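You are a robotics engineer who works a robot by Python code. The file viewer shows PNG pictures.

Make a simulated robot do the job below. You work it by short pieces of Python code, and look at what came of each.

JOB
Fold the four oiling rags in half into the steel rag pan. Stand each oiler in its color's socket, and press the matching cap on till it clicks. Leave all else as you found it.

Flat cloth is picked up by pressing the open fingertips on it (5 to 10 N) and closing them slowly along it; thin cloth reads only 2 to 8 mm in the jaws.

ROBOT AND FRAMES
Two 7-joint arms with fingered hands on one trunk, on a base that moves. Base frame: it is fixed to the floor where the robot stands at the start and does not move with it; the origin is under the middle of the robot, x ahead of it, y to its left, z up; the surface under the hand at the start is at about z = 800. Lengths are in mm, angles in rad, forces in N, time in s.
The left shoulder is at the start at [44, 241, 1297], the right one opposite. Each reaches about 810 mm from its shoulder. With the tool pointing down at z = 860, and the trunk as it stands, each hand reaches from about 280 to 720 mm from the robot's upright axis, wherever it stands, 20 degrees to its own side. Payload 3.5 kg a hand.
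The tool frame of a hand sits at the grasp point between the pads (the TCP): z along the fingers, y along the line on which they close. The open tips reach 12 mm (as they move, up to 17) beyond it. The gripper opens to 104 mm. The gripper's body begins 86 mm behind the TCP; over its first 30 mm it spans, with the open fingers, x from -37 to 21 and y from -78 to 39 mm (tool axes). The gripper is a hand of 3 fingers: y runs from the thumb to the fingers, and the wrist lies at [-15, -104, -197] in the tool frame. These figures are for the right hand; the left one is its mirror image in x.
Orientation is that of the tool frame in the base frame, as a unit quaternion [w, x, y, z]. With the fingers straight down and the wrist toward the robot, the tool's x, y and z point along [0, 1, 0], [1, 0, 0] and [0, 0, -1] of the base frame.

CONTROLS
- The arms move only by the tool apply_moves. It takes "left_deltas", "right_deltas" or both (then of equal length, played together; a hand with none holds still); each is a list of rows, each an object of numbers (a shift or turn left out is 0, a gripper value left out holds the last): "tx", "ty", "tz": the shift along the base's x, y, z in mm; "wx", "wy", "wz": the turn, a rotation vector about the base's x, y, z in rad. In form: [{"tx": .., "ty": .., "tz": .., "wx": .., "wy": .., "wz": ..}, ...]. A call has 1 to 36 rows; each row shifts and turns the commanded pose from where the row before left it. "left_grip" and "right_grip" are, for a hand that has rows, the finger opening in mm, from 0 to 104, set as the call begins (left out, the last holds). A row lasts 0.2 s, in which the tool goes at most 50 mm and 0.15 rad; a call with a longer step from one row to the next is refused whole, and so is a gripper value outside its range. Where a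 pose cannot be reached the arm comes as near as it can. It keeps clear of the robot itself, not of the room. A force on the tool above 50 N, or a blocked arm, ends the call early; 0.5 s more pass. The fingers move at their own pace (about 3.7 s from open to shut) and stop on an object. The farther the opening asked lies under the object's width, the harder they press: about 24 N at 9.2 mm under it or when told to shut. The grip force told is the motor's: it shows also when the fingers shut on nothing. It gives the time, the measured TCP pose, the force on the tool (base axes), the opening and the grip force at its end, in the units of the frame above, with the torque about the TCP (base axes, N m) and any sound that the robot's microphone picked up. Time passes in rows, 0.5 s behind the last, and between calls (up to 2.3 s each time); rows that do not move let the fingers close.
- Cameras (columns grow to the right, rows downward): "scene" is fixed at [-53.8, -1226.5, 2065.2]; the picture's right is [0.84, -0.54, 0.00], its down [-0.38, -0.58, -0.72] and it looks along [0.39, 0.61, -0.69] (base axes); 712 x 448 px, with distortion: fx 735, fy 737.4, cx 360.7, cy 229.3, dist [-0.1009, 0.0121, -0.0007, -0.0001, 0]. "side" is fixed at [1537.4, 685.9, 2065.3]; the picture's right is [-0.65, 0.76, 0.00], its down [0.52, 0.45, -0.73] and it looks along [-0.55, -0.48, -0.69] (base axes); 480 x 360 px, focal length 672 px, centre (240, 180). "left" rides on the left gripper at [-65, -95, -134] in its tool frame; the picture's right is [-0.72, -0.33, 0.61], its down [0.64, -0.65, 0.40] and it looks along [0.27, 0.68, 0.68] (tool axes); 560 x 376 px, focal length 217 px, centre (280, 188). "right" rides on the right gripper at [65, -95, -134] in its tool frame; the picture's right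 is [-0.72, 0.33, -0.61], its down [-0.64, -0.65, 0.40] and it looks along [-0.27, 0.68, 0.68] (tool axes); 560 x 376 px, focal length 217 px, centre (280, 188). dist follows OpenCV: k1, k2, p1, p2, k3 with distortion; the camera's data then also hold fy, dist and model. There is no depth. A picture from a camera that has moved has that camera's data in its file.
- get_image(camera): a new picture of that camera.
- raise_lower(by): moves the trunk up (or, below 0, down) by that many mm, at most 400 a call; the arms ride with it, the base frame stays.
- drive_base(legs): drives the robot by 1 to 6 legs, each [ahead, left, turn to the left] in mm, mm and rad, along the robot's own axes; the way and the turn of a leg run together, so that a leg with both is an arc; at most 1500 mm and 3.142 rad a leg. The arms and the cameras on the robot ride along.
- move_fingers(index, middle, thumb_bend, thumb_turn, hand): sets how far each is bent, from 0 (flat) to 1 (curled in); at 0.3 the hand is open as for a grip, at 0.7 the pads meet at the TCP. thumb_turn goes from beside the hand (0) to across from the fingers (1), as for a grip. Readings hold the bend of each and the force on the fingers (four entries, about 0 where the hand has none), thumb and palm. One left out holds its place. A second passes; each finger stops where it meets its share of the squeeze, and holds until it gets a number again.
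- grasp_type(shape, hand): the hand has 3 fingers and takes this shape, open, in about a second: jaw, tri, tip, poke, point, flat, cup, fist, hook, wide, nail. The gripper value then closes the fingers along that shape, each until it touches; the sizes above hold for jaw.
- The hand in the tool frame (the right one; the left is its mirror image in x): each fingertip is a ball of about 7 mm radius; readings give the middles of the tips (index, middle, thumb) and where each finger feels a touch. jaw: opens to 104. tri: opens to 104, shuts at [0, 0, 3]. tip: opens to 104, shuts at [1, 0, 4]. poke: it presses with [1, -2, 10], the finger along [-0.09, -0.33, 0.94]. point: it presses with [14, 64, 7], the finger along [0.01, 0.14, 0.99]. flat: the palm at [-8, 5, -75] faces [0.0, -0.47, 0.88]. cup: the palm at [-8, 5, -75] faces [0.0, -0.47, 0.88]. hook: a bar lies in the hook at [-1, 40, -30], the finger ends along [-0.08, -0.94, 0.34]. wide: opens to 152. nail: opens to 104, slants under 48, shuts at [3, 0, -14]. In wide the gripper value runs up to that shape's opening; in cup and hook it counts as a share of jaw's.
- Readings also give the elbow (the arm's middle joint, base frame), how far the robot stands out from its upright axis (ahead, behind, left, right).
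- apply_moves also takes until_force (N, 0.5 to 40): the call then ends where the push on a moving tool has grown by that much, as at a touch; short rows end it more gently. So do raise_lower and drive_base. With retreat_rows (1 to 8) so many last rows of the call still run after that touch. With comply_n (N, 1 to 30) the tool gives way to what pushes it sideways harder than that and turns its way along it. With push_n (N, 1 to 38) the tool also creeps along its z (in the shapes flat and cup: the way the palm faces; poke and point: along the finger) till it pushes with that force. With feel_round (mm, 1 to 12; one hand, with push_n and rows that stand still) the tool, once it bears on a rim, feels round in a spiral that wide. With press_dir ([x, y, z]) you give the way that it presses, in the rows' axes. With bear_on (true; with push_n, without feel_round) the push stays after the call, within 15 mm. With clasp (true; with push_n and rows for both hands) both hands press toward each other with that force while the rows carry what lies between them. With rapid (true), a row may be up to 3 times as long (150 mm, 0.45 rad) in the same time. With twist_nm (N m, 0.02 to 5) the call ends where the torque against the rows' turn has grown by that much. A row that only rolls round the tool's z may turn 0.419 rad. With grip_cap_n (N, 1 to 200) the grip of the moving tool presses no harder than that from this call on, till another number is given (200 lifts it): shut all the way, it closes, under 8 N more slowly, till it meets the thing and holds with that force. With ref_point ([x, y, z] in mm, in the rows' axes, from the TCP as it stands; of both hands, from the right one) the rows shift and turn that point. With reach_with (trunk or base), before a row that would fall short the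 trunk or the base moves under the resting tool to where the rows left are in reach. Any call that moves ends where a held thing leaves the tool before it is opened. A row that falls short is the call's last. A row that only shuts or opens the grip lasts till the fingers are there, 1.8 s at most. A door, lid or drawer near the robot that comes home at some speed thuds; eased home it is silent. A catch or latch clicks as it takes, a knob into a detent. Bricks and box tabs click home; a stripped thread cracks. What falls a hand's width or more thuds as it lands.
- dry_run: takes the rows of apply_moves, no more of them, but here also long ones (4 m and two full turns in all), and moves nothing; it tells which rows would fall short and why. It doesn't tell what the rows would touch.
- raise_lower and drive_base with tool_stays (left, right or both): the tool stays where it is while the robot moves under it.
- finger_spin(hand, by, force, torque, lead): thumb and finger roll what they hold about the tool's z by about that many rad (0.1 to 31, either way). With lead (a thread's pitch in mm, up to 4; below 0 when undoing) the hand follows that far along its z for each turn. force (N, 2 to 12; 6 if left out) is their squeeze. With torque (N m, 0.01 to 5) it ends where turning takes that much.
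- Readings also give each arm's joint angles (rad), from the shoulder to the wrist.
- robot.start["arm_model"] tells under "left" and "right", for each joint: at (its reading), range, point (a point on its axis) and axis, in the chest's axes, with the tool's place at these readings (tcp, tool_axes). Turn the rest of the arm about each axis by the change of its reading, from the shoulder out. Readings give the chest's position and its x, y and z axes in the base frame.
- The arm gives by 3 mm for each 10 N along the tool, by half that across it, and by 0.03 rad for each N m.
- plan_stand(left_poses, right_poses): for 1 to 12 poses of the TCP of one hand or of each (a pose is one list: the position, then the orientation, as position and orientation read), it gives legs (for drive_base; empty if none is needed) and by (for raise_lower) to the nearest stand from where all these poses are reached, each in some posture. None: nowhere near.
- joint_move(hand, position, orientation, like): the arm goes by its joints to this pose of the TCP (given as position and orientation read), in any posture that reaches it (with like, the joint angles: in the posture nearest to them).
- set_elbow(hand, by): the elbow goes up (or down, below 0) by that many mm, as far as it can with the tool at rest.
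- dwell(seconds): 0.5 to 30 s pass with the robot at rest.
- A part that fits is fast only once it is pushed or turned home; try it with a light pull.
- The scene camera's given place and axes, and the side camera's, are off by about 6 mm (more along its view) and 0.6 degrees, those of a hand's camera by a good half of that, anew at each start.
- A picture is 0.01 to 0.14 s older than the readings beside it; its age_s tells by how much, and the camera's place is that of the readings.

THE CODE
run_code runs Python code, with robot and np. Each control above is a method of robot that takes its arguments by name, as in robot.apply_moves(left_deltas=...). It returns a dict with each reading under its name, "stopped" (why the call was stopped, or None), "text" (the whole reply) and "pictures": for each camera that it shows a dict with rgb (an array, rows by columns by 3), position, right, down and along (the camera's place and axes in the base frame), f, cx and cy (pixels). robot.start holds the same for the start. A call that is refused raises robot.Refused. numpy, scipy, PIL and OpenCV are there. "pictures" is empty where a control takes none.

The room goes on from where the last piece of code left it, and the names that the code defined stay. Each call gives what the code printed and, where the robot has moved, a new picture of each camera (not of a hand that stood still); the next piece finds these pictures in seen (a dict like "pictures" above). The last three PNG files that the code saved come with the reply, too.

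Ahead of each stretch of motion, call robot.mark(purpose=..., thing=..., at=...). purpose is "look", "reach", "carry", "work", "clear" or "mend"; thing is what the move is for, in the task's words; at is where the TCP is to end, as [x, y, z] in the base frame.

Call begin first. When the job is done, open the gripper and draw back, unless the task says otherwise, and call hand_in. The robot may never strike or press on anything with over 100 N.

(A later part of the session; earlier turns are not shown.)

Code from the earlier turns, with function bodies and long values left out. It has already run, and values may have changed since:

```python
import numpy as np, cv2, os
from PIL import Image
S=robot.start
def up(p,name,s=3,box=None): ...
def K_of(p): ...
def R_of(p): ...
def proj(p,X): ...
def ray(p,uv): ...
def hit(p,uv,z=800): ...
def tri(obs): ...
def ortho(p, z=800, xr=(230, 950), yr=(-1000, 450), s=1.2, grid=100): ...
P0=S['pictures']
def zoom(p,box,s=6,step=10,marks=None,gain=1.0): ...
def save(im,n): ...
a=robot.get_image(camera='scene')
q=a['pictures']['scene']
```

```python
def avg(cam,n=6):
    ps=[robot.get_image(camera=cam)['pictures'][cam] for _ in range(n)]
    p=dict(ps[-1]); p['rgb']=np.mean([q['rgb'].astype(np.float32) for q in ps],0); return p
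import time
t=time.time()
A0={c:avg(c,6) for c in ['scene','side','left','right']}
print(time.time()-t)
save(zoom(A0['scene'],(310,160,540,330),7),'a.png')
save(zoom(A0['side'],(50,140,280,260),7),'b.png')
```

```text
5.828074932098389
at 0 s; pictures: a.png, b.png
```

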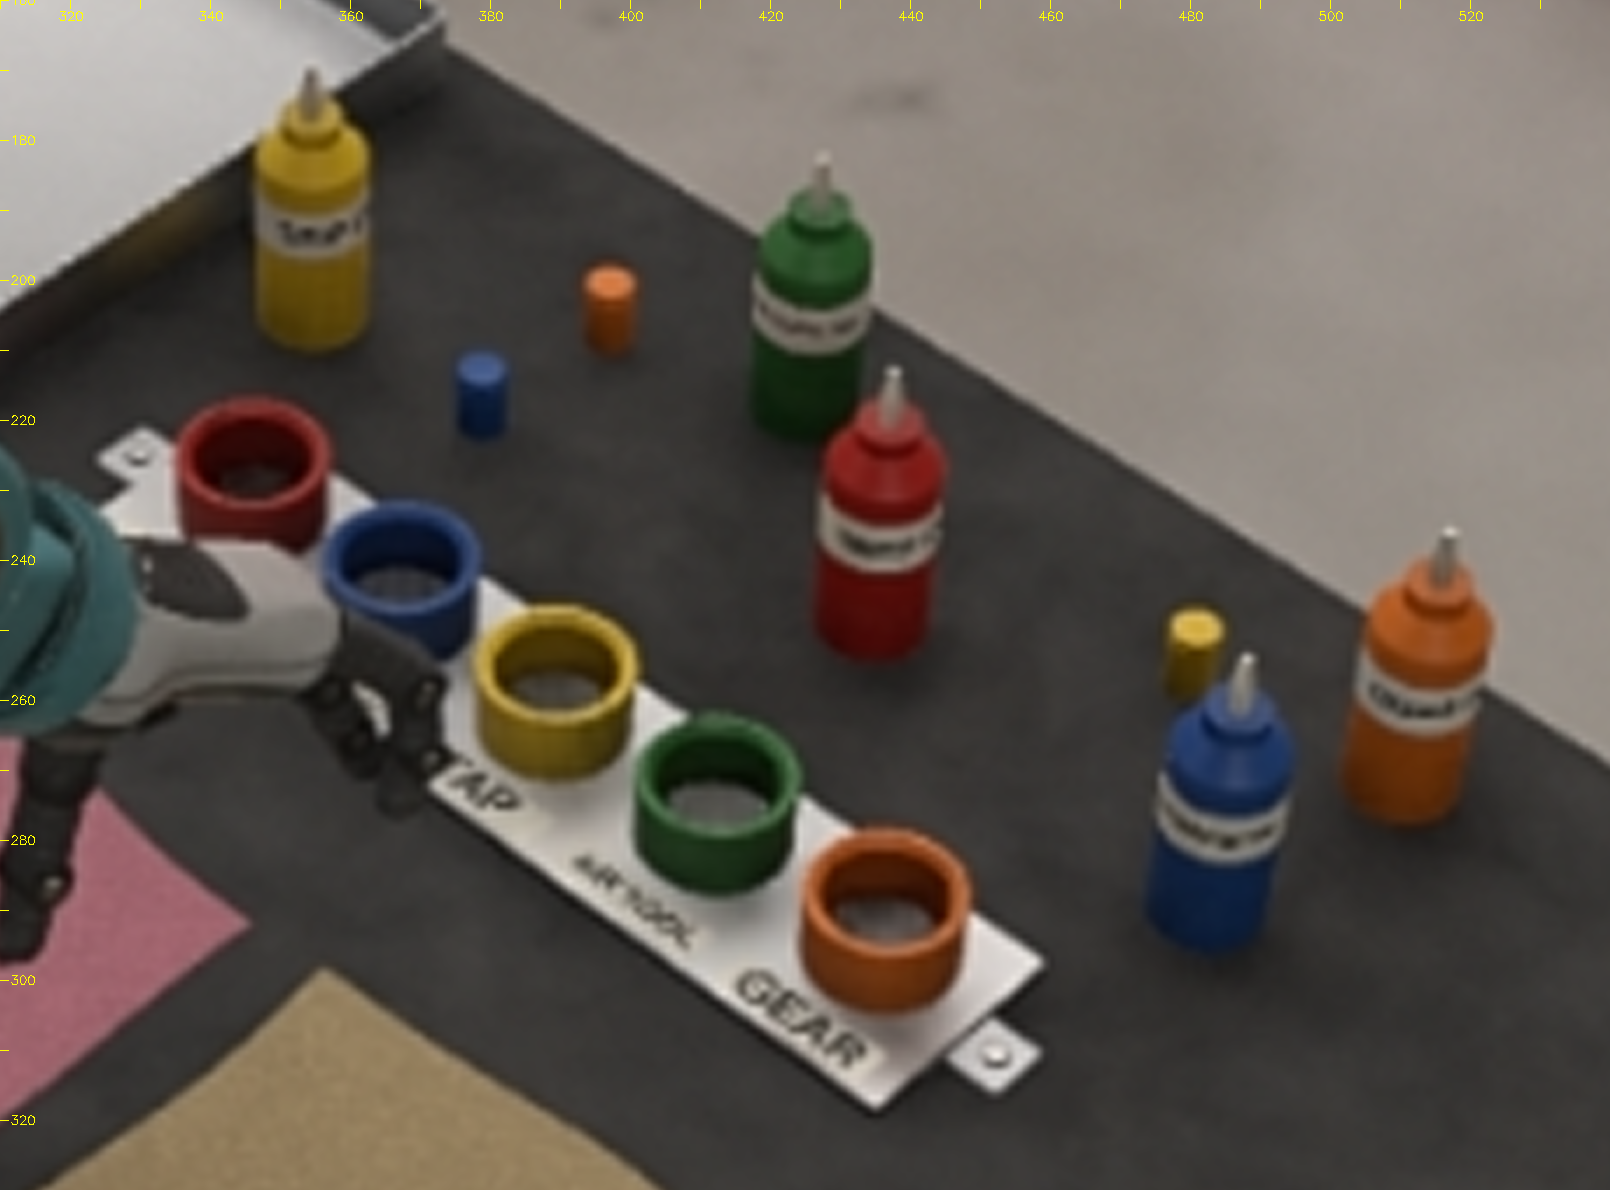

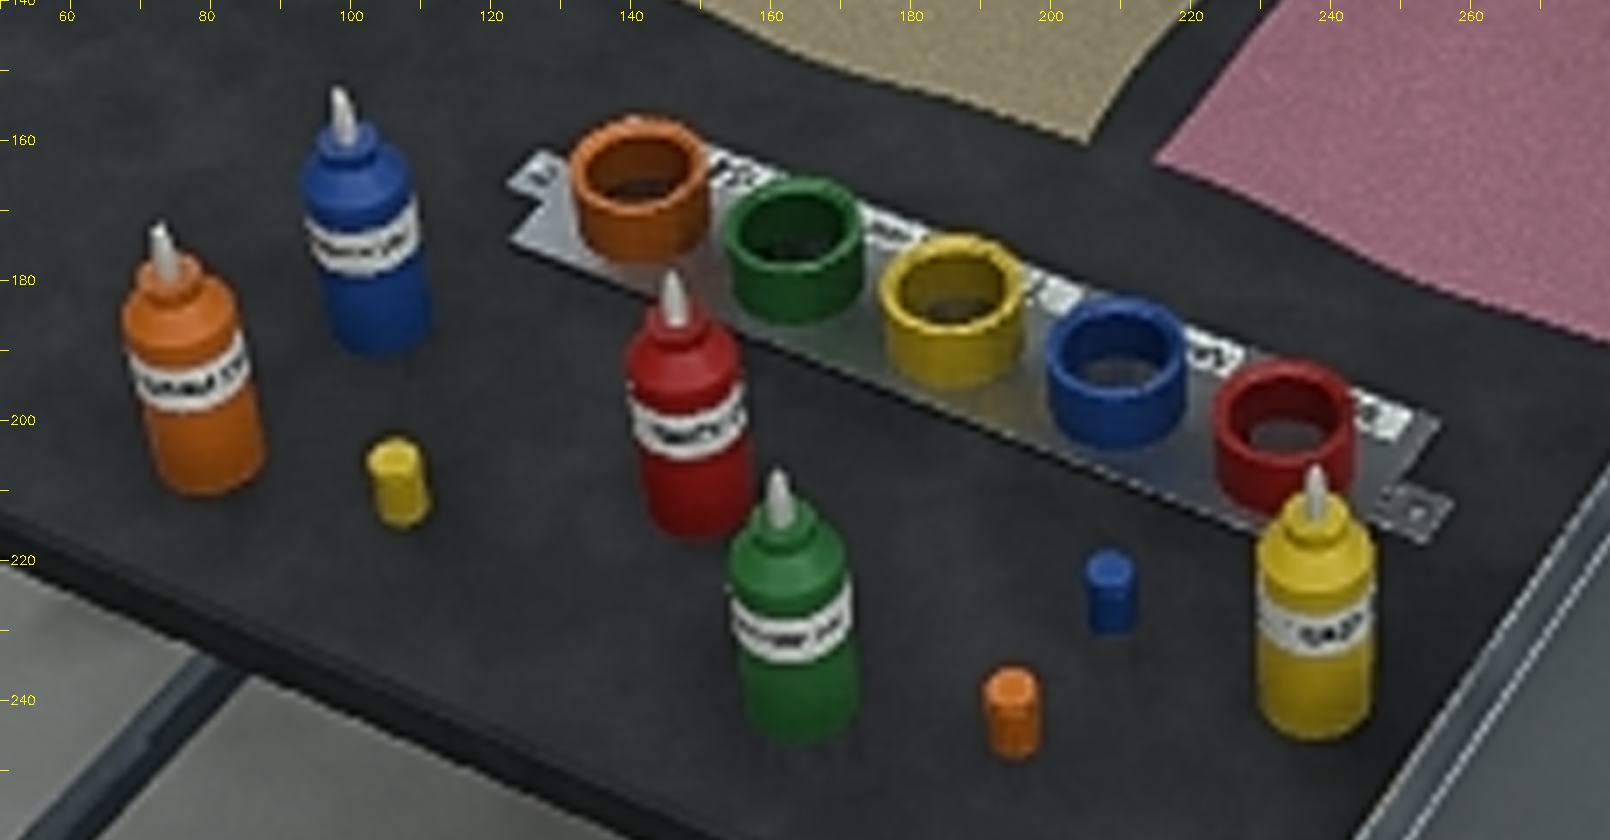

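```python
save(zoom(A0['scene'],(130,100,400,300),6,gain=1.2),'a.png')
save(zoom(A0['scene'],(180,260,560,448),4.5,gain=1.2),'b.png')
save(zoom(A0['side'],(210,100,470,345),6,gain=1.2),'c.png')
```

```text
at 0 s; pictures: a.png, b.png, c.png
```

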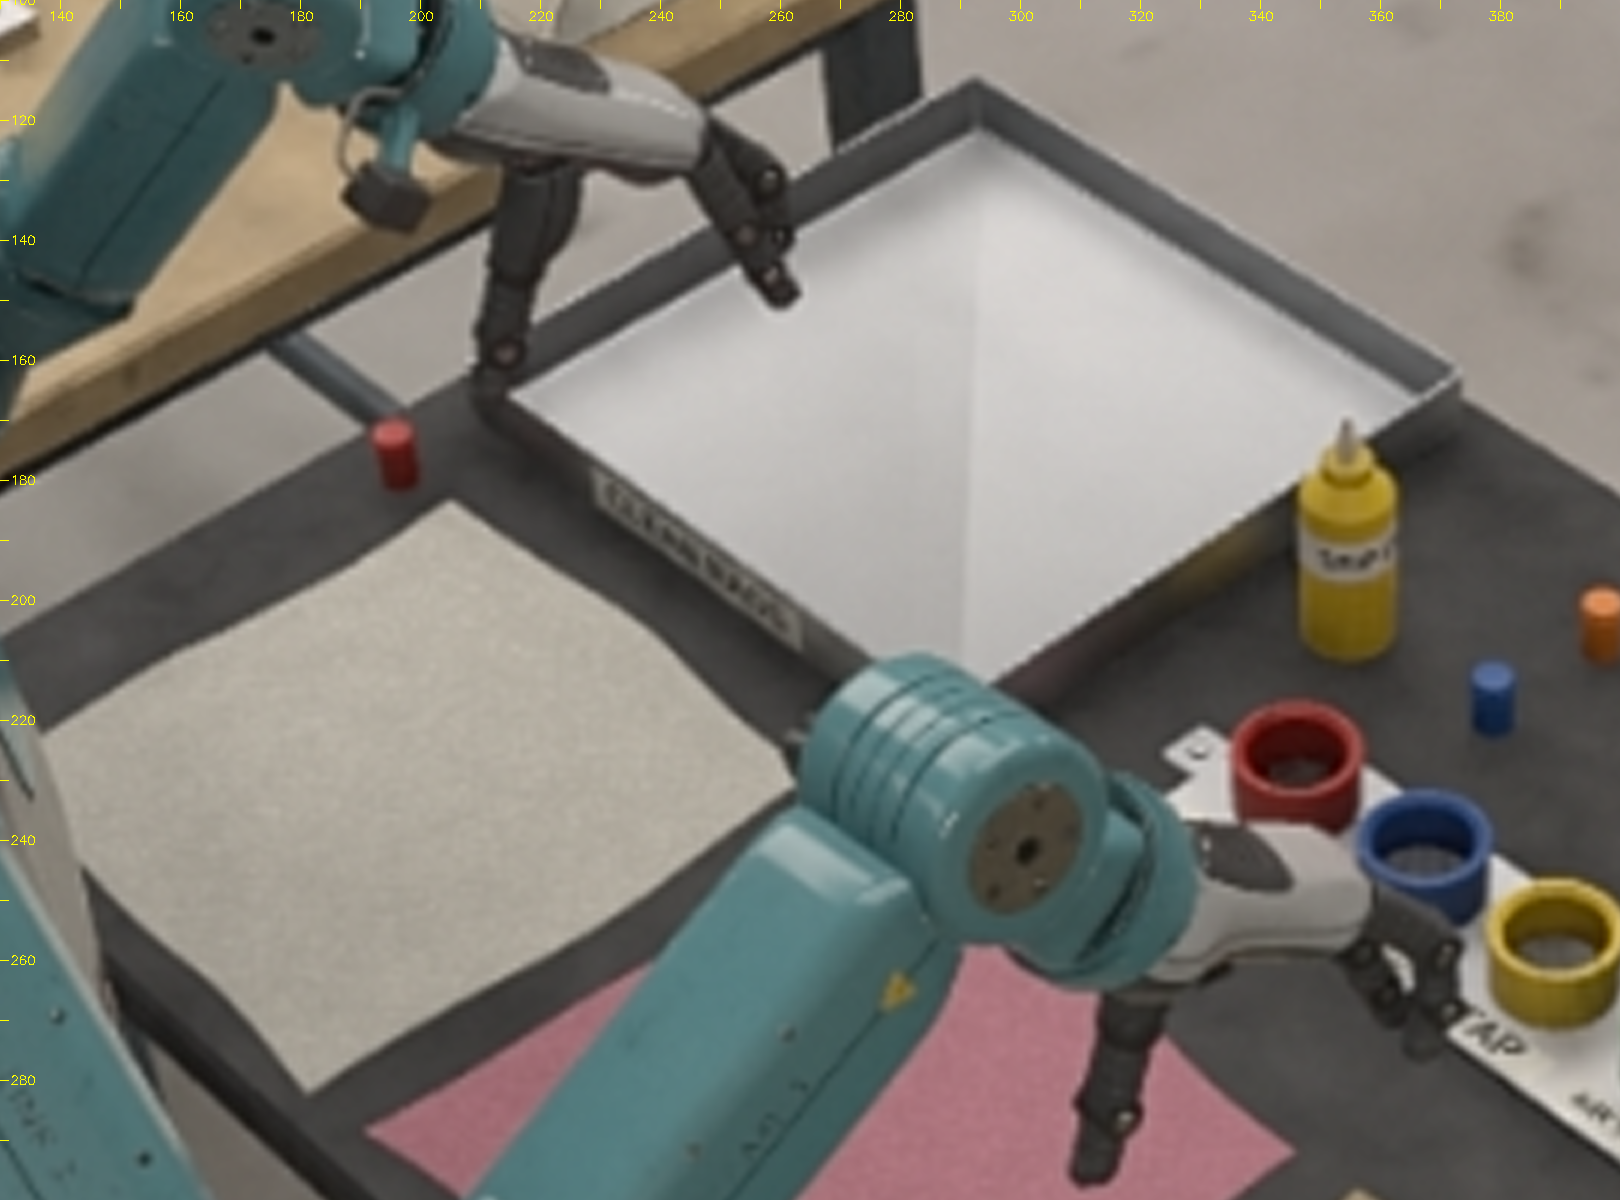

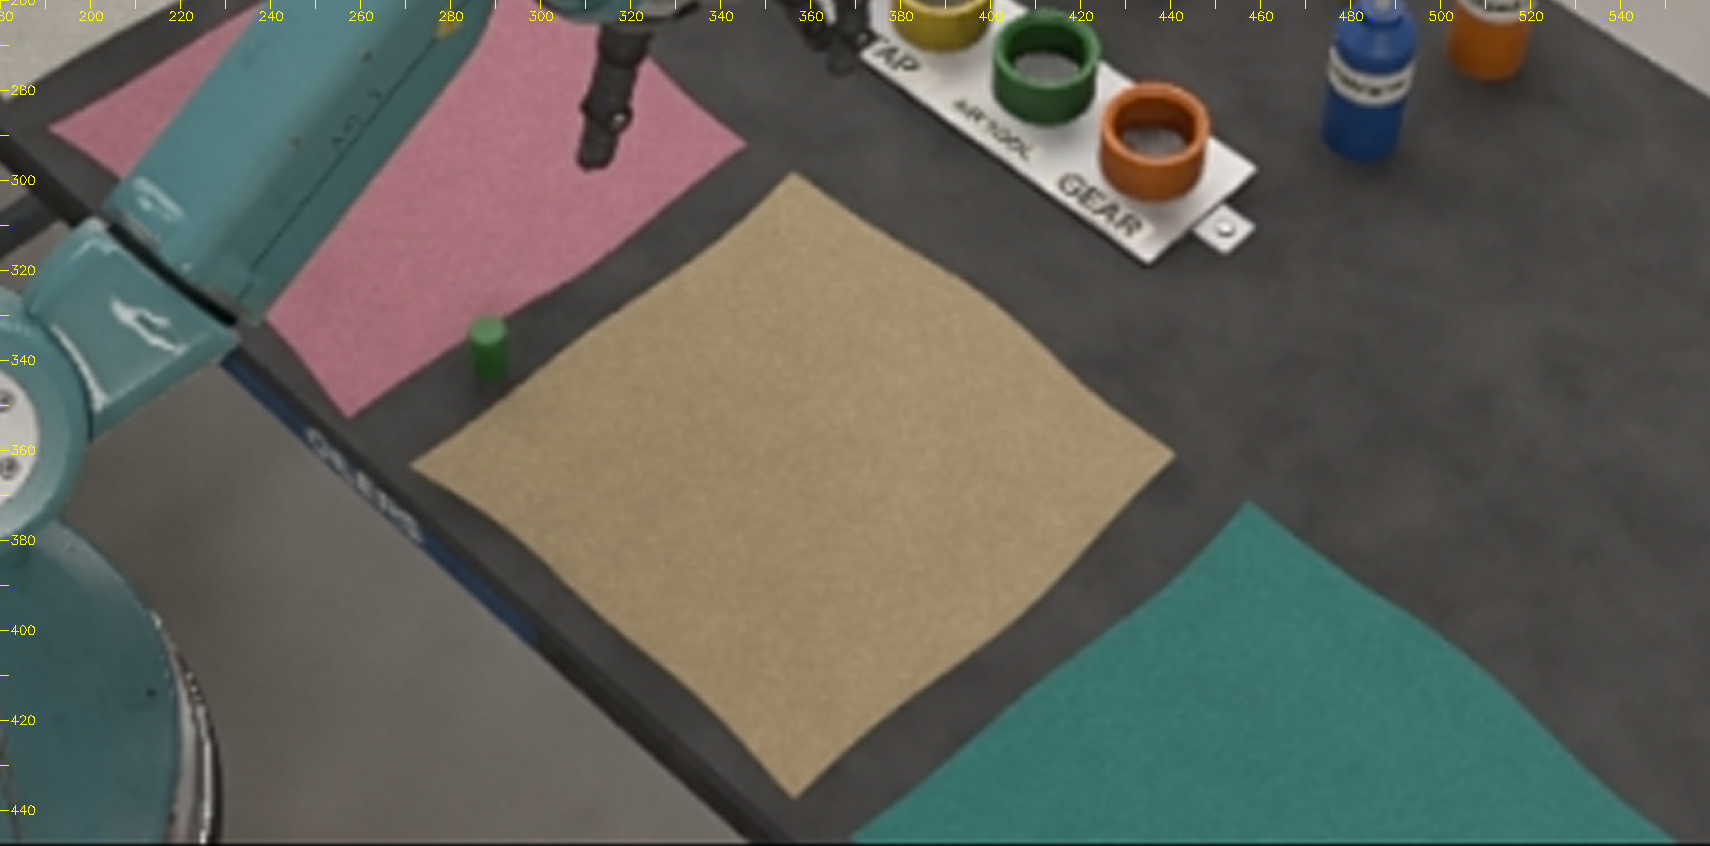

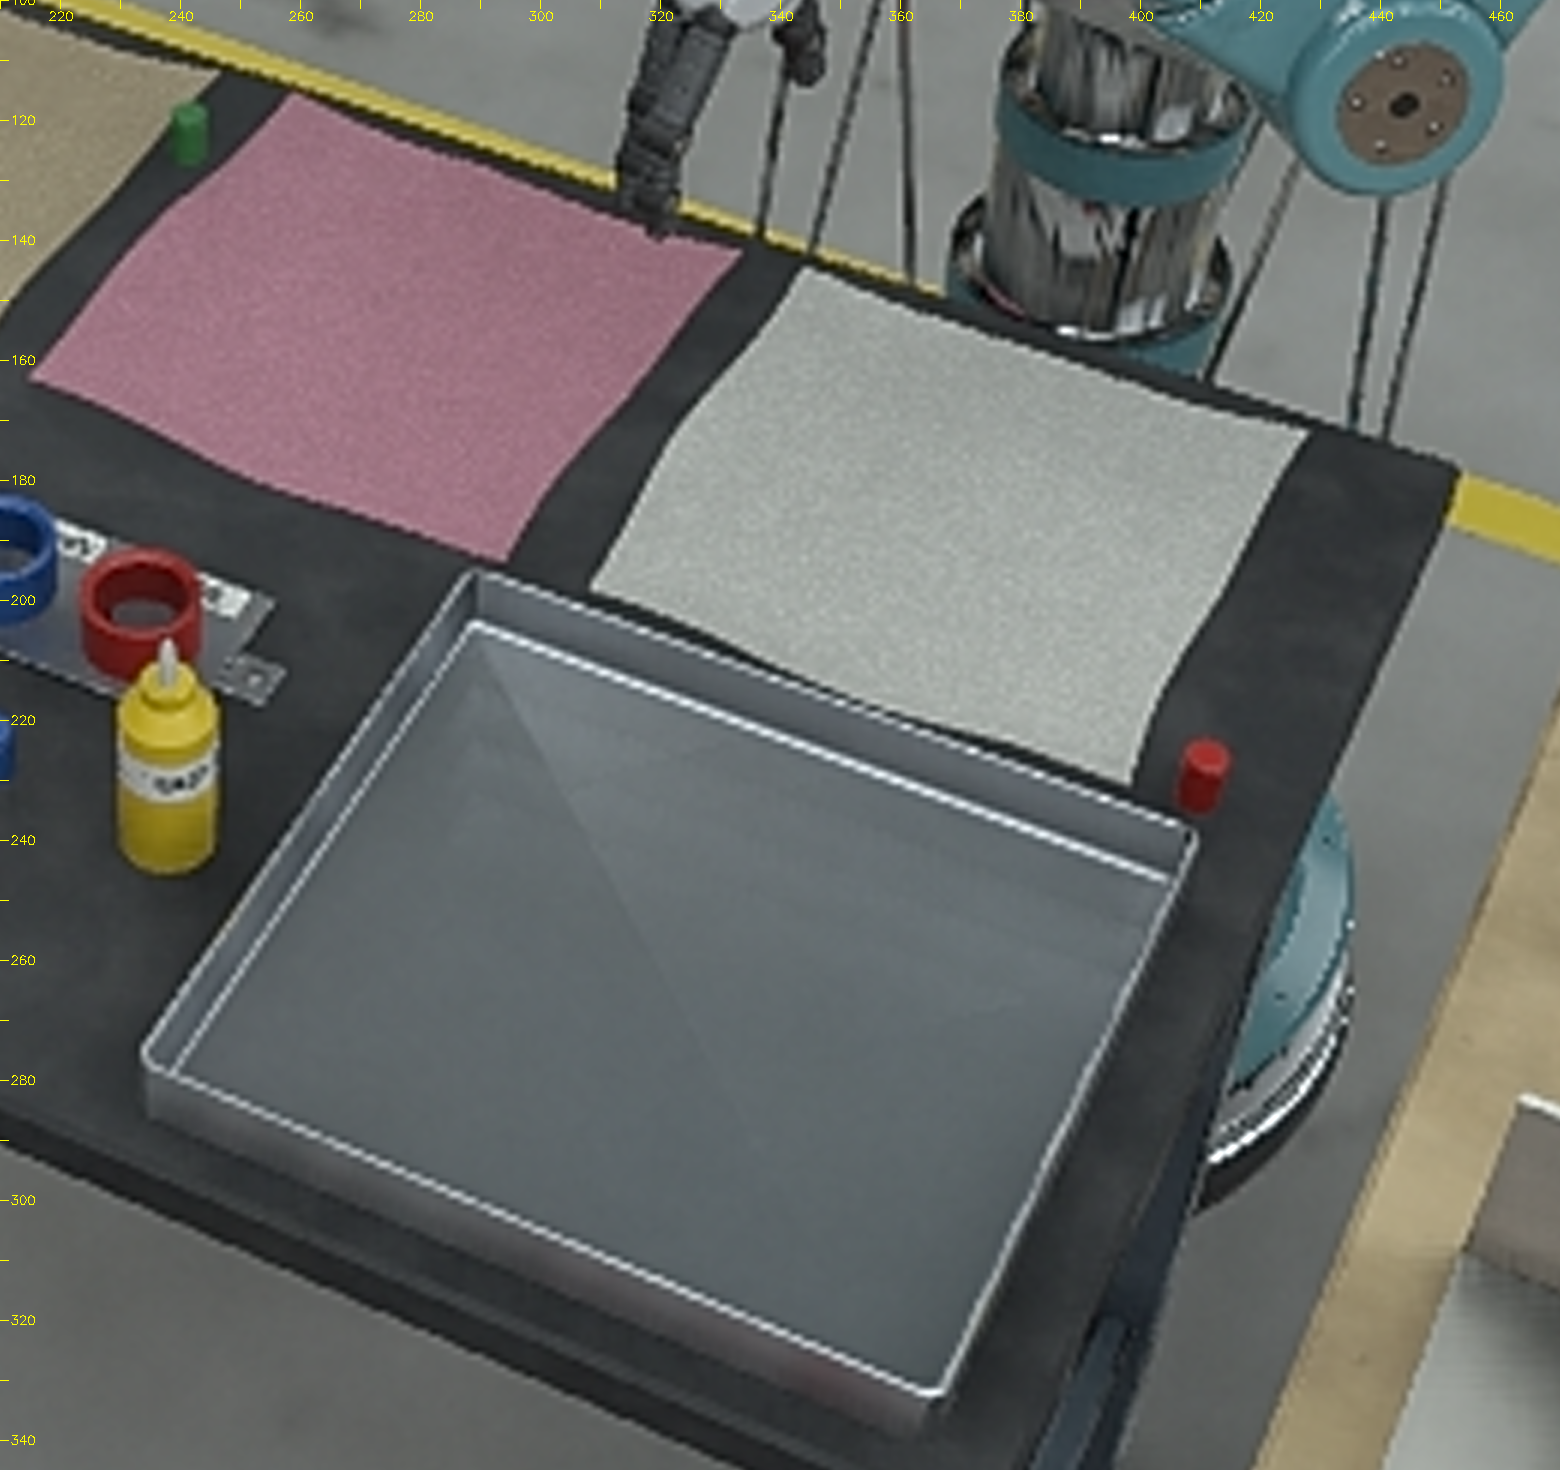

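```python
save(zoom(A0['side'],(40,40,300,180),6,gain=1.2),'a.png')
save(zoom(A0['left'],(200,130,420,376),6,gain=1.2),'b.png')
save(zoom(A0['right'],(60,160,420,376),4.5,gain=1.2),'c.png')
```

```text
at 0 s; pictures: a.png, b.png, c.png
```

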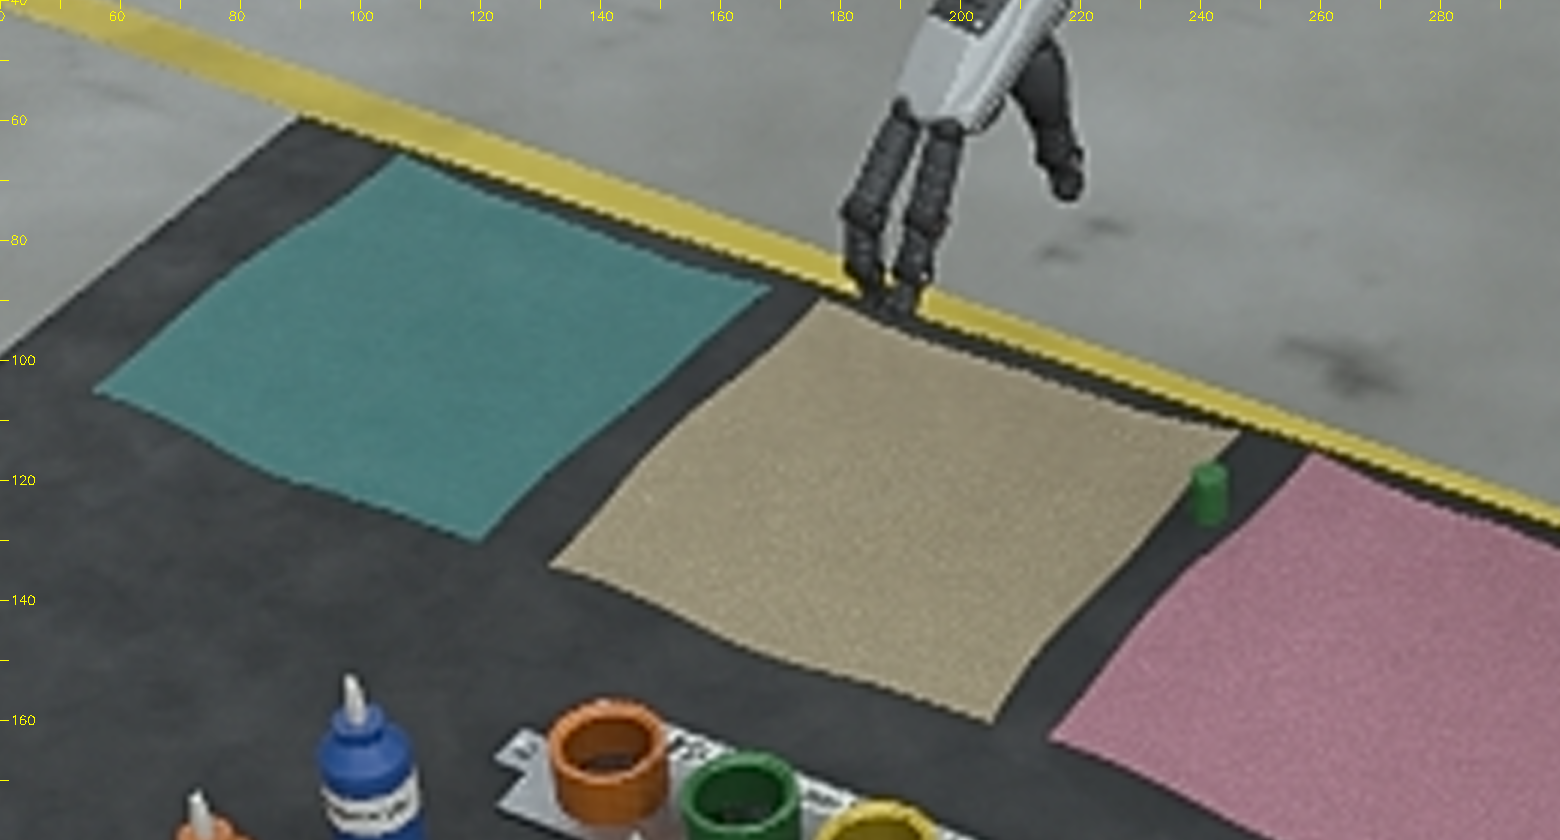

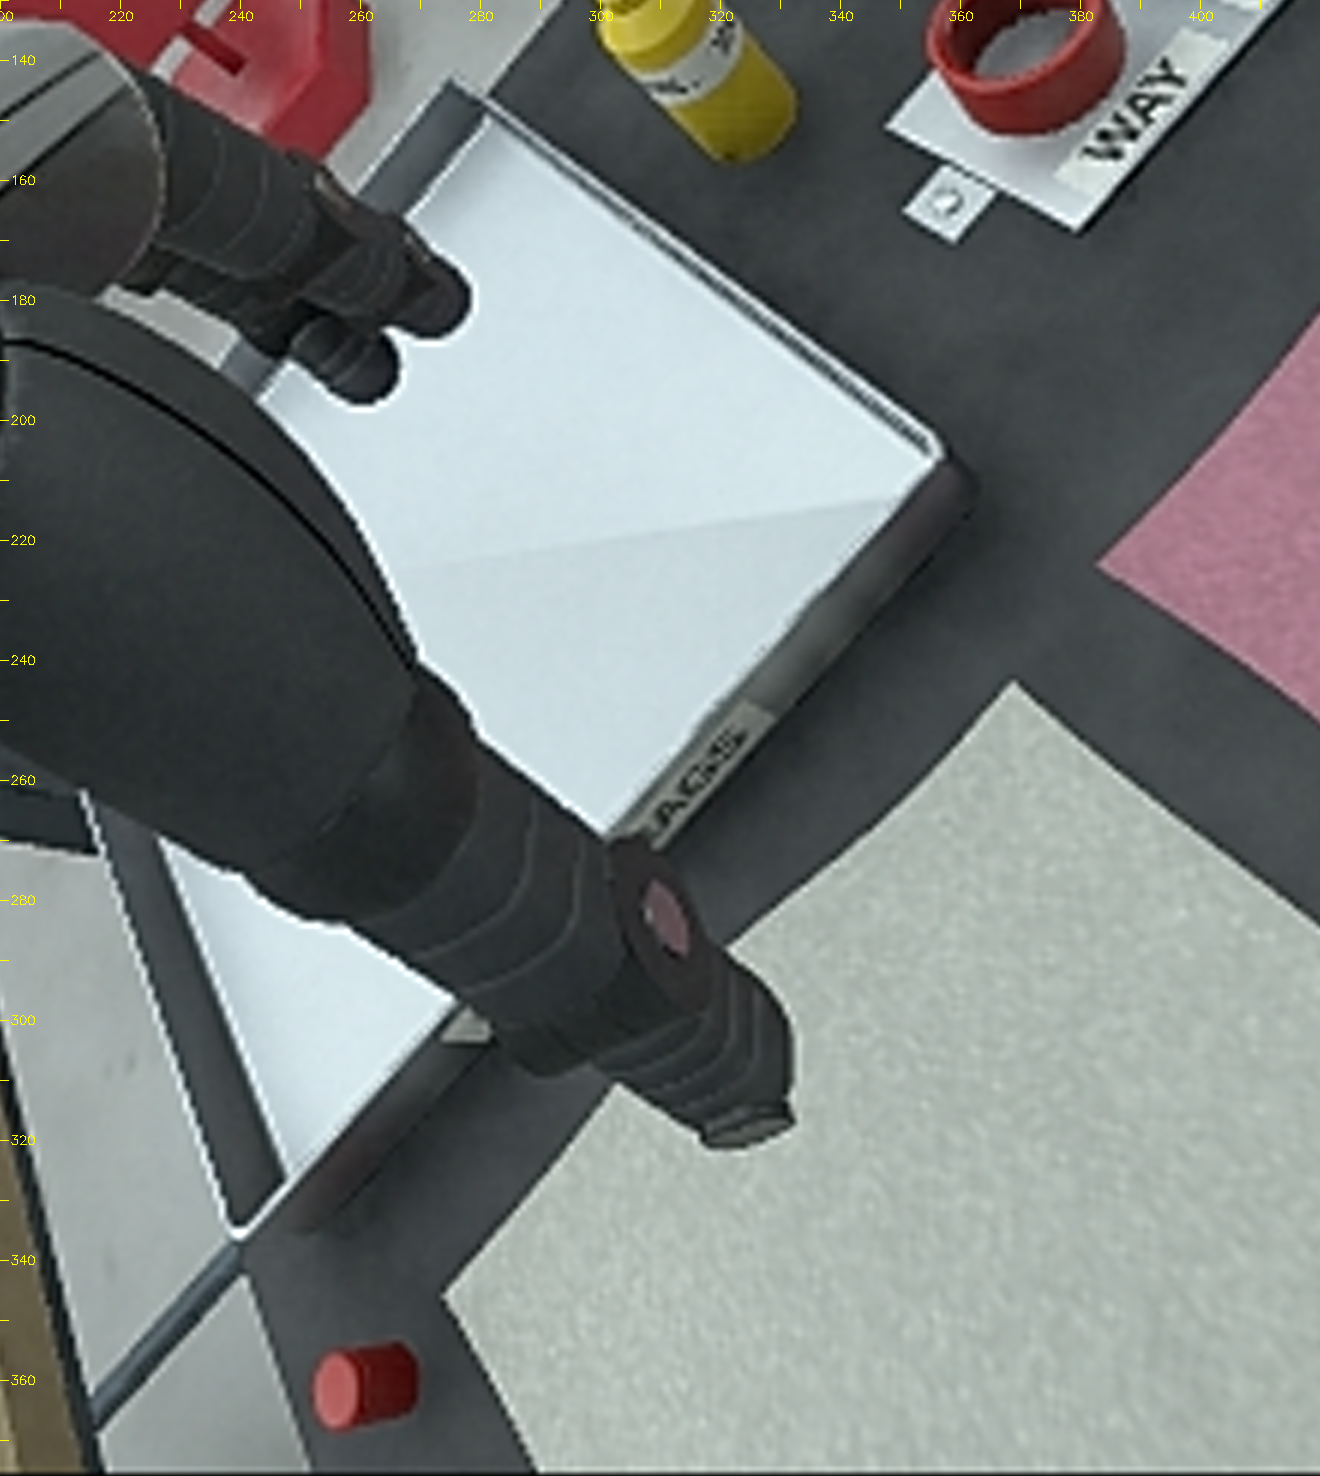

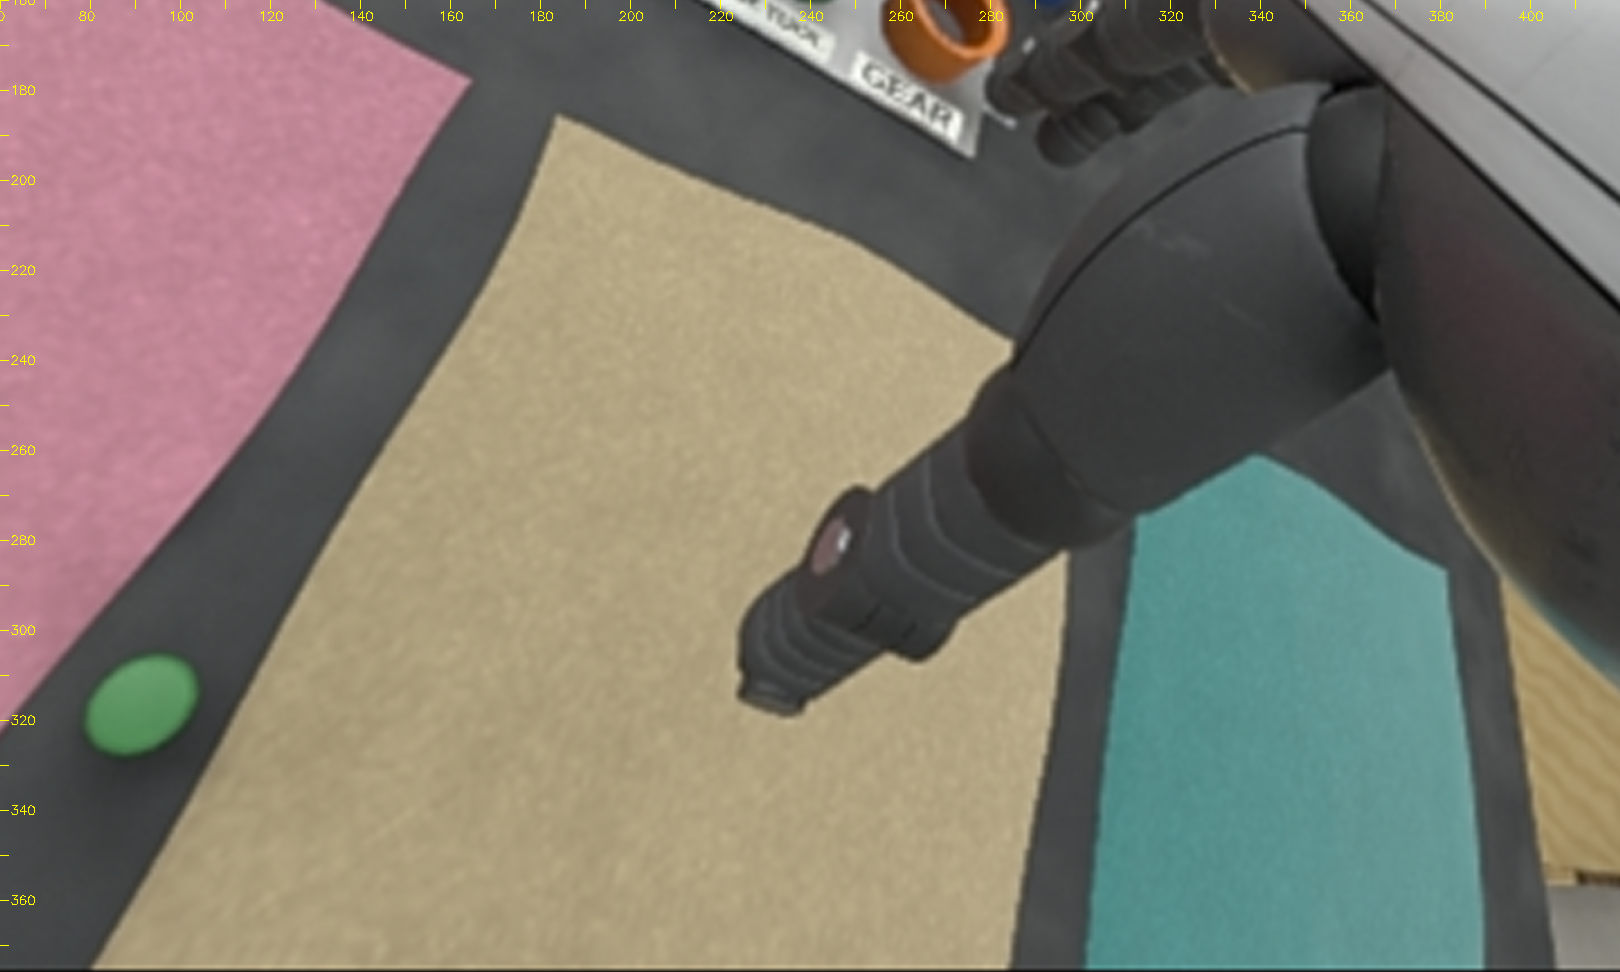

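```python
from scipy.spatial.transform import Rotation as Rot
from scipy.optimize import least_squares
def q2R(q): return Rot.from_quat([q[1],q[2],q[3],q[0]]).as_matrix()
def R2q(R):
    x,y,z,w=Rot.from_matrix(R).as_quat(); return np.array([w,x,y,z])
OBS=[]
def add(cam,box,s,d):
    for k,(u,v) in d.items(): OBS.append((cam,k,np.array([box[0]+u/s+.5,box[1]+v/s+.5])))
add('scene',(310,160),7,dict(s_red=(254,450),s_blue=(403,556),s_yellow=(556,660),s_green=(718,771),s_orange=(886,889),c_orange=(610,283),c_blue=(483,368),c_yellow=(1196,627),
  n_yellow=(311,72),n_green=(823,157),n_red=(894,371),n_orange=(1451,532),n_blue=(1247,658),p_NR=(877,1108),p_FR=(1045,963),r_pinkFR=(252,925),r_tanFL=(323,966),w_R=(996,1053),w_L=(139,452)))
add('side',(50,140),7,dict(s_orange=(639,162),s_green=(794,224),s_yellow=(952,283),s_blue=(1117,346),s_red=(1284,410),c_yellow=(395,456),c_blue=(1109,568),c_orange=(1012,685),
  n_blue=(338,91),n_orange=(160,227),n_red=(672,275),n_green=(778,473),n_yellow=(1316,469),p_FR=(509,239),p_NL=(1441,424),r_pinkFR=(1152,160),r_tanFL=(1088,145),w_L=(1414,511),w_R=(544,177)))
add('right',(60,0),6,dict(s_red=(394,372),s_blue=(667,557),s_yellow=(903,711),s_green=(1103,850),s_orange=(1279,967),c_orange=(738,238),c_blue=(643,310),c_yellow=(1327,690),
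  n_green=(1076,149),n_red=(1243,433),n_orange=(1615,660),n_blue=(1586,769),p_NL=(74,439),p_NR=(1299,1169),r_pinkFR=(630,1069),r_tanFL=(743,1110),w_L=(149,324)))
add('left',(270,0),6,dict(s_red=(597,803),s_blue=(756,617),s_yellow=(917,424),s_green=(1089,229),c_orange=(336,643),c_blue=(445,690),c_yellow=(756,107),n_yellow=(171,717),n_green=(320,300),n_red=(624,81),
  p_NL=(656,1011),p_FL=(466,906),r_pinkFR=(1394,626),r_pinkFL=(677,1345),r_tanFL=(1465,531),r_whiteFR=(594,1460),w_L=(528,982)))
add('scene',(130,100),6,dict(c_red=(394,433),r_whiteFL=(452,499),r_whiteNR=(308,1095),r_pinkNL=(363,1131),q_FL=(975,79),q_FR=(1461,371)))
add('scene',(180,260),4.5,dict(c_green=(488,329),r_pinkNR=(349,419),r_tanNL=(409,465),r_tanNR=(794,799),r_tanFR=(1177,455),r_tealFL=(1248,499)))
add('side',(210,100),6,dict(c_red=(1206,757),c_green=(189,114),r_pinkNR=(292,93),r_pinkNL=(744,252),r_pinkFL=(506,563),r_whiteNR=(806,266),r_whiteNL=(1311,431),r_whiteFR=(588,588),r_whiteFL=(1130,786),q_NR=(475,569),q_NL=(1197,833),q_FL=(937,1398),q_FR=(141,1057),t_NL=(1463,467)))
add('side',(40,40),6,dict(r_tealNR=(401,154),r_tealNL=(772,288),r_tealFL=(482,542),r_tealFR=(91,391),r_tanNR=(822,296),r_tanNL=(1243,431),r_tanFR=(547,566),t_NR=(300,115)))
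add('left',(200,130),6,dict(c_red=(336,1390),r_whiteFL=(441,1296),q_NL=(238,1240),q_NR=(944,452),q_FR=(451,80)))
add('right',(60,160),4.5,dict(c_green=(141,705),r_tealFR=(1448,571)))
# fingertips (known)
KN={}
for h in ['left','right']:
    R=q2R(S[h+'_orientation'])
    for n,t in zip(['i','m','t'],S[h+'_fingertips']): KN['f_'+h+n]=np.array(S[h+'_position'])+R@np.array(t)
add('left',(200,130),6,dict(f_lefti=(430,297),f_leftm=(361,367)))
add('right',(60,0),6,dict(f_righti=(1354,1078),f_rightm=(1419,1143)))
add('scene',(130,100),6,dict(f_rightt=(1095,1165),f_leftt=(493,388)))
add('side',(40,40),6,dict(f_rightt=(1066,183)))
add('side',(210,100),6,dict(f_leftt=(806,67)))
for cam,k,uv in OBS:
    if k in KN: print(cam,k,uv,proj(P0[cam],KN[k]))
def corr(p,d):
    R=R_of(p); R2=Rot.from_rotvec(d[3:6]).as_matrix()@R
    q=dict(p); q['position']=np.asarray(p['position'])+R.T@d[:3]; q['right'],q['down'],q['along']=R2; return q
names=sorted({k for _,k,_ in OBS if k not in KN})
cams=['scene','side','left','right']
X0=[]
for k in names:
    o=[(P0[c],uv) for c,kk,uv in OBS if kk==k]
    X0.append(tri(o)[0] if len(o)>1 else hit(*o[0]))
X0=np.array(X0)
grp=dict(r=0,t=0,s=1,c=2,n=3,p=4,q=5)
def res(v):
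    D=v[:24].reshape(4,6); Z=v[24:30]; X=v[30:].reshape(-1,3)
    C={c:corr(P0[c],D[i]) for i,c in enumerate(cams)}
    r=[]
    for c,k,uv in OBS:
        if k in KN: r+=list((proj(C[c],KN[k])[0]-uv)/(0.8 if c in('left','right') else 1.0))
        else: r+=list((proj(C[c],X[names.index(k)])[0]-uv)/0.35)
    for i,c in enumerate(cams):
        sp,sr=((4,0.007) if i<2 else (2,0.004))
        r+=list(D[i,:3]/np.array([sp,sp,sp*1.6]))+list(D[i,3:]/sr)
    for i,k in enumerate(names):
        if k[0] in grp: r.append((X[i,2]-Z[grp[k[0]]])/0.7)
    return np.array(r)
v0=np.concatenate([np.zeros(24),[800,830,830,920,804,830],X0.ravel()])
sol=least_squares(res,v0,loss='soft_l1',x_scale='jac')
v=sol.x;D=v[:24].reshape(4,6);print(np.round(D,4));print(v[24:30]);PT=dict(zip(names,v[30:].reshape(-1,3)))
for k in names: print(k,np.round(PT[k],1))
r=res(v); print('rms',np.sqrt(np.mean(r[:2*len(OBS)]**2)))
for i,(c,k,uv) in enumerate(OBS):
    if np.abs(r[2*i:2*i+2]).max()>2: print(c,k,r[2*i:2*i+2])
```

```text
left f_lefti [272.16666667 180.        ] [[271.83307451 181.77536382]]
left f_leftm [260.66666667 191.66666667] [[260.01156293 192.19289676]]
right f_righti [286.16666667 180.16666667] [[287.75039904 181.02772204]]
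right f_rightm [297. 191.] [[298.79314954 192.24808256]]
scene f_rightt [313.         294.66666667] [[311.071923   299.15498654]]
scene f_leftt [212.66666667 165.16666667] [[210.25795357 169.2491579 ]]
side f_rightt [218.16666667  71.        ] [[221.24820007  71.76398053]]
side f_leftt [344.83333333 111.66666667] [[347.49997019 112.41868828]]
[[ 4.1890e-01  8.3894e+00 -3.1585e+00  9.0000e-04  2.8000e-03 -1.5000e-03]
 [ 2.0216e+00  1.7846e+00  1.3997e+00 -4.0000e-04 -3.0000e-03 -2.0000e-04]
 [-2.7850e-01  1.5756e+00 -1.0268e+00 -3.6000e-03  4.0000e-04  2.0000e-04]
 [ 1.2070e+00  9.5700e-01 -1.7614e+00 -1.0000e-03 -7.0000e-04 -3.6000e-03]]
[801.54786757 835.35175774 827.22338609 917.02220362 804.93616617
 833.73484575]
c_blue [ 706.  -128.   827.2]
c_green [ 335.3 -336.4  827.2]
c_orange [ 769.9 -115.4  827.3]
c_red [386.8 267.2 827.3]
c_yellow [ 836.6 -365.4  827.1]
n_blue [ 775.9 -448.1  917.1]
n_green [ 808.1 -184.1  917.7]
n_orange [ 865.9 -441.3  916.8]
n_red [ 762.9 -283.8  917. ]
n_yellow [685.6 -47.7 916.5]
p_FL [636.3 -80.8 804.9]
p_FR [ 714.7 -441.4  805. ]
p_NL [553.7 -99.  804.5]
p_NR [ 633.5 -459.8  805.3]
q_FL [730.  355.8 833.2]
q_FR [800.6  39.1 833.7]
q_NL [433.2 287.9 833.9]
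q_NR [504.1 -27.8 834. ]
r_pinkFL [466.1 -38.8 802.1]
r_pinkFR [ 512.  -285.1  801.2]
r_pinkNL [216.2 -82.7 801.5]
r_pinkNR [ 263.  -328.8  801.5]
r_tanFL [ 521.6 -312.1  801.3]
r_tanFR [ 577.7 -556.4  801.1]
r_tanNL [ 273.9 -367.2  801.7]
r_tanNR [ 330.6 -611.2  801.9]
r_tealFL [ 588.8 -594.2  801.6]
r_tealFR [ 636.4 -840.9  801.6]
r_tealNL [ 342.  -638.   801.5]
r_tealNR [ 387.2 -884.8  801.5]
r_whiteFL [398.9 242.7 801.6]
r_whiteFR [453.5  -1.9 801.7]
r_whiteNL [150.8 189.9 801.5]
r_whiteNR [205.5 -53.9 801.5]
s_blue [ 624.7 -198.3  835.2]
s_green [ 656.5 -338.3  835.2]
s_orange [ 672.3 -408.5  835.6]
s_red [ 609.4 -128.2  835. ]
s_yellow [ 641.1 -268.2  835.8]
t_NL [127.  254.8 801.5]
t_NR [ 398.5 -957.7  801.5]
w_L [594.3 -77.6 804.1]
w_R [ 679.6 -460.8  802.6]
rms 0.5533399742511776
at 0 s; pictures: none, as the robot has not moved
```

```python
CD={c:D[i] for i,c in enumerate(cams)}
def cal(p,c): return corr(p,CD[c])
TH=np.arctan2(271.5,1212.5)
U=np.array([np.cos(TH),np.sin(TH),0]);V=np.array([-np.sin(TH),np.cos(TH),0]);ZZ=np.array([0,0,1.])
B=np.stack([U,V,ZZ],1)
def W(a,b,z): return B@np.array([a,b,z],float)
def Bn(X): return B.T@np.asarray(X,float)
print(np.degrees(TH))
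for k in names: print(k,np.round(Bn(PT[k]),1))
save(zoom(A0['scene'],(0,0,712,448),2.5,step=50,gain=1.5),'a.png')
save(zoom(A0['side'],(0,0,480,360),3.5,step=50,gain=1.5),'b.png')
save(zoom(A0['left'],(0,0,560,376),3,step=50,gain=1.5),'c.png')
```

```text
12.62133714911555
c_blue [ 661.  -279.1  827.2]
c_green [ 253.7 -401.5  827.2]
c_orange [ 726.1 -280.8  827.3]
c_red [435.8 176.2 827.3]
c_yellow [ 736.5 -539.3  827.1]
n_blue [ 659.2 -606.8  917.1]
n_green [ 748.3 -356.3  917.7]
n_orange [ 748.6 -619.9  916.8]
n_red [ 682.4 -443.6  917. ]
n_yellow [ 658.6 -196.4  916.5]
p_FL [ 603.3 -217.9  804.9]
p_FR [ 601.  -586.9  805. ]
p_NL [ 518.7 -217.6  804.5]
p_NR [ 517.7 -587.2  805.3]
q_FL [790.1 187.7 833.2]
q_FR [ 789.8 -136.8  833.7]
q_NL [485.7 186.3 833.9]
q_NR [ 485.9 -137.3  834. ]
r_pinkFL [ 446.4 -139.7  802.1]
r_pinkFR [ 437.3 -390.1  801.2]
r_pinkNL [ 192.9 -127.9  801.5]
r_pinkNR [ 184.8 -378.3  801.5]
r_tanFL [ 440.8 -418.5  801.3]
r_tanFR [ 442.1 -669.2  801.1]
r_tanNL [ 187.1 -418.2  801.7]
r_tanNR [ 189.  -668.7  801.9]
r_tealFL [ 444.8 -708.5  801.6]
r_tealFR [ 437.3 -959.7  801.6]
r_tealNL [ 194.4 -697.3  801.5]
r_tealNR [ 184.5 -948.   801.5]
r_whiteFL [442.3 149.7 801.6]
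r_whiteFR [ 442.1 -100.9  801.7]
r_whiteNL [188.7 152.4 801.5]
r_whiteNR [188.8 -97.5 801.5]
s_blue [ 566.3 -330.   835.2]
s_green [ 566.7 -473.5  835.2]
s_orange [ 566.8 -545.5  835.6]
s_red [ 566.6 -258.2  835. ]
s_yellow [ 567.  -401.8  835.8]
t_NL [179.6 220.9 801.5]
t_NR [  179.6 -1021.6   801.5]
w_L [ 563.  -205.6  804.1]
w_R [ 562.5 -598.1  802.6]
at 0 s; pictures: a.png, b.png, c.png
```

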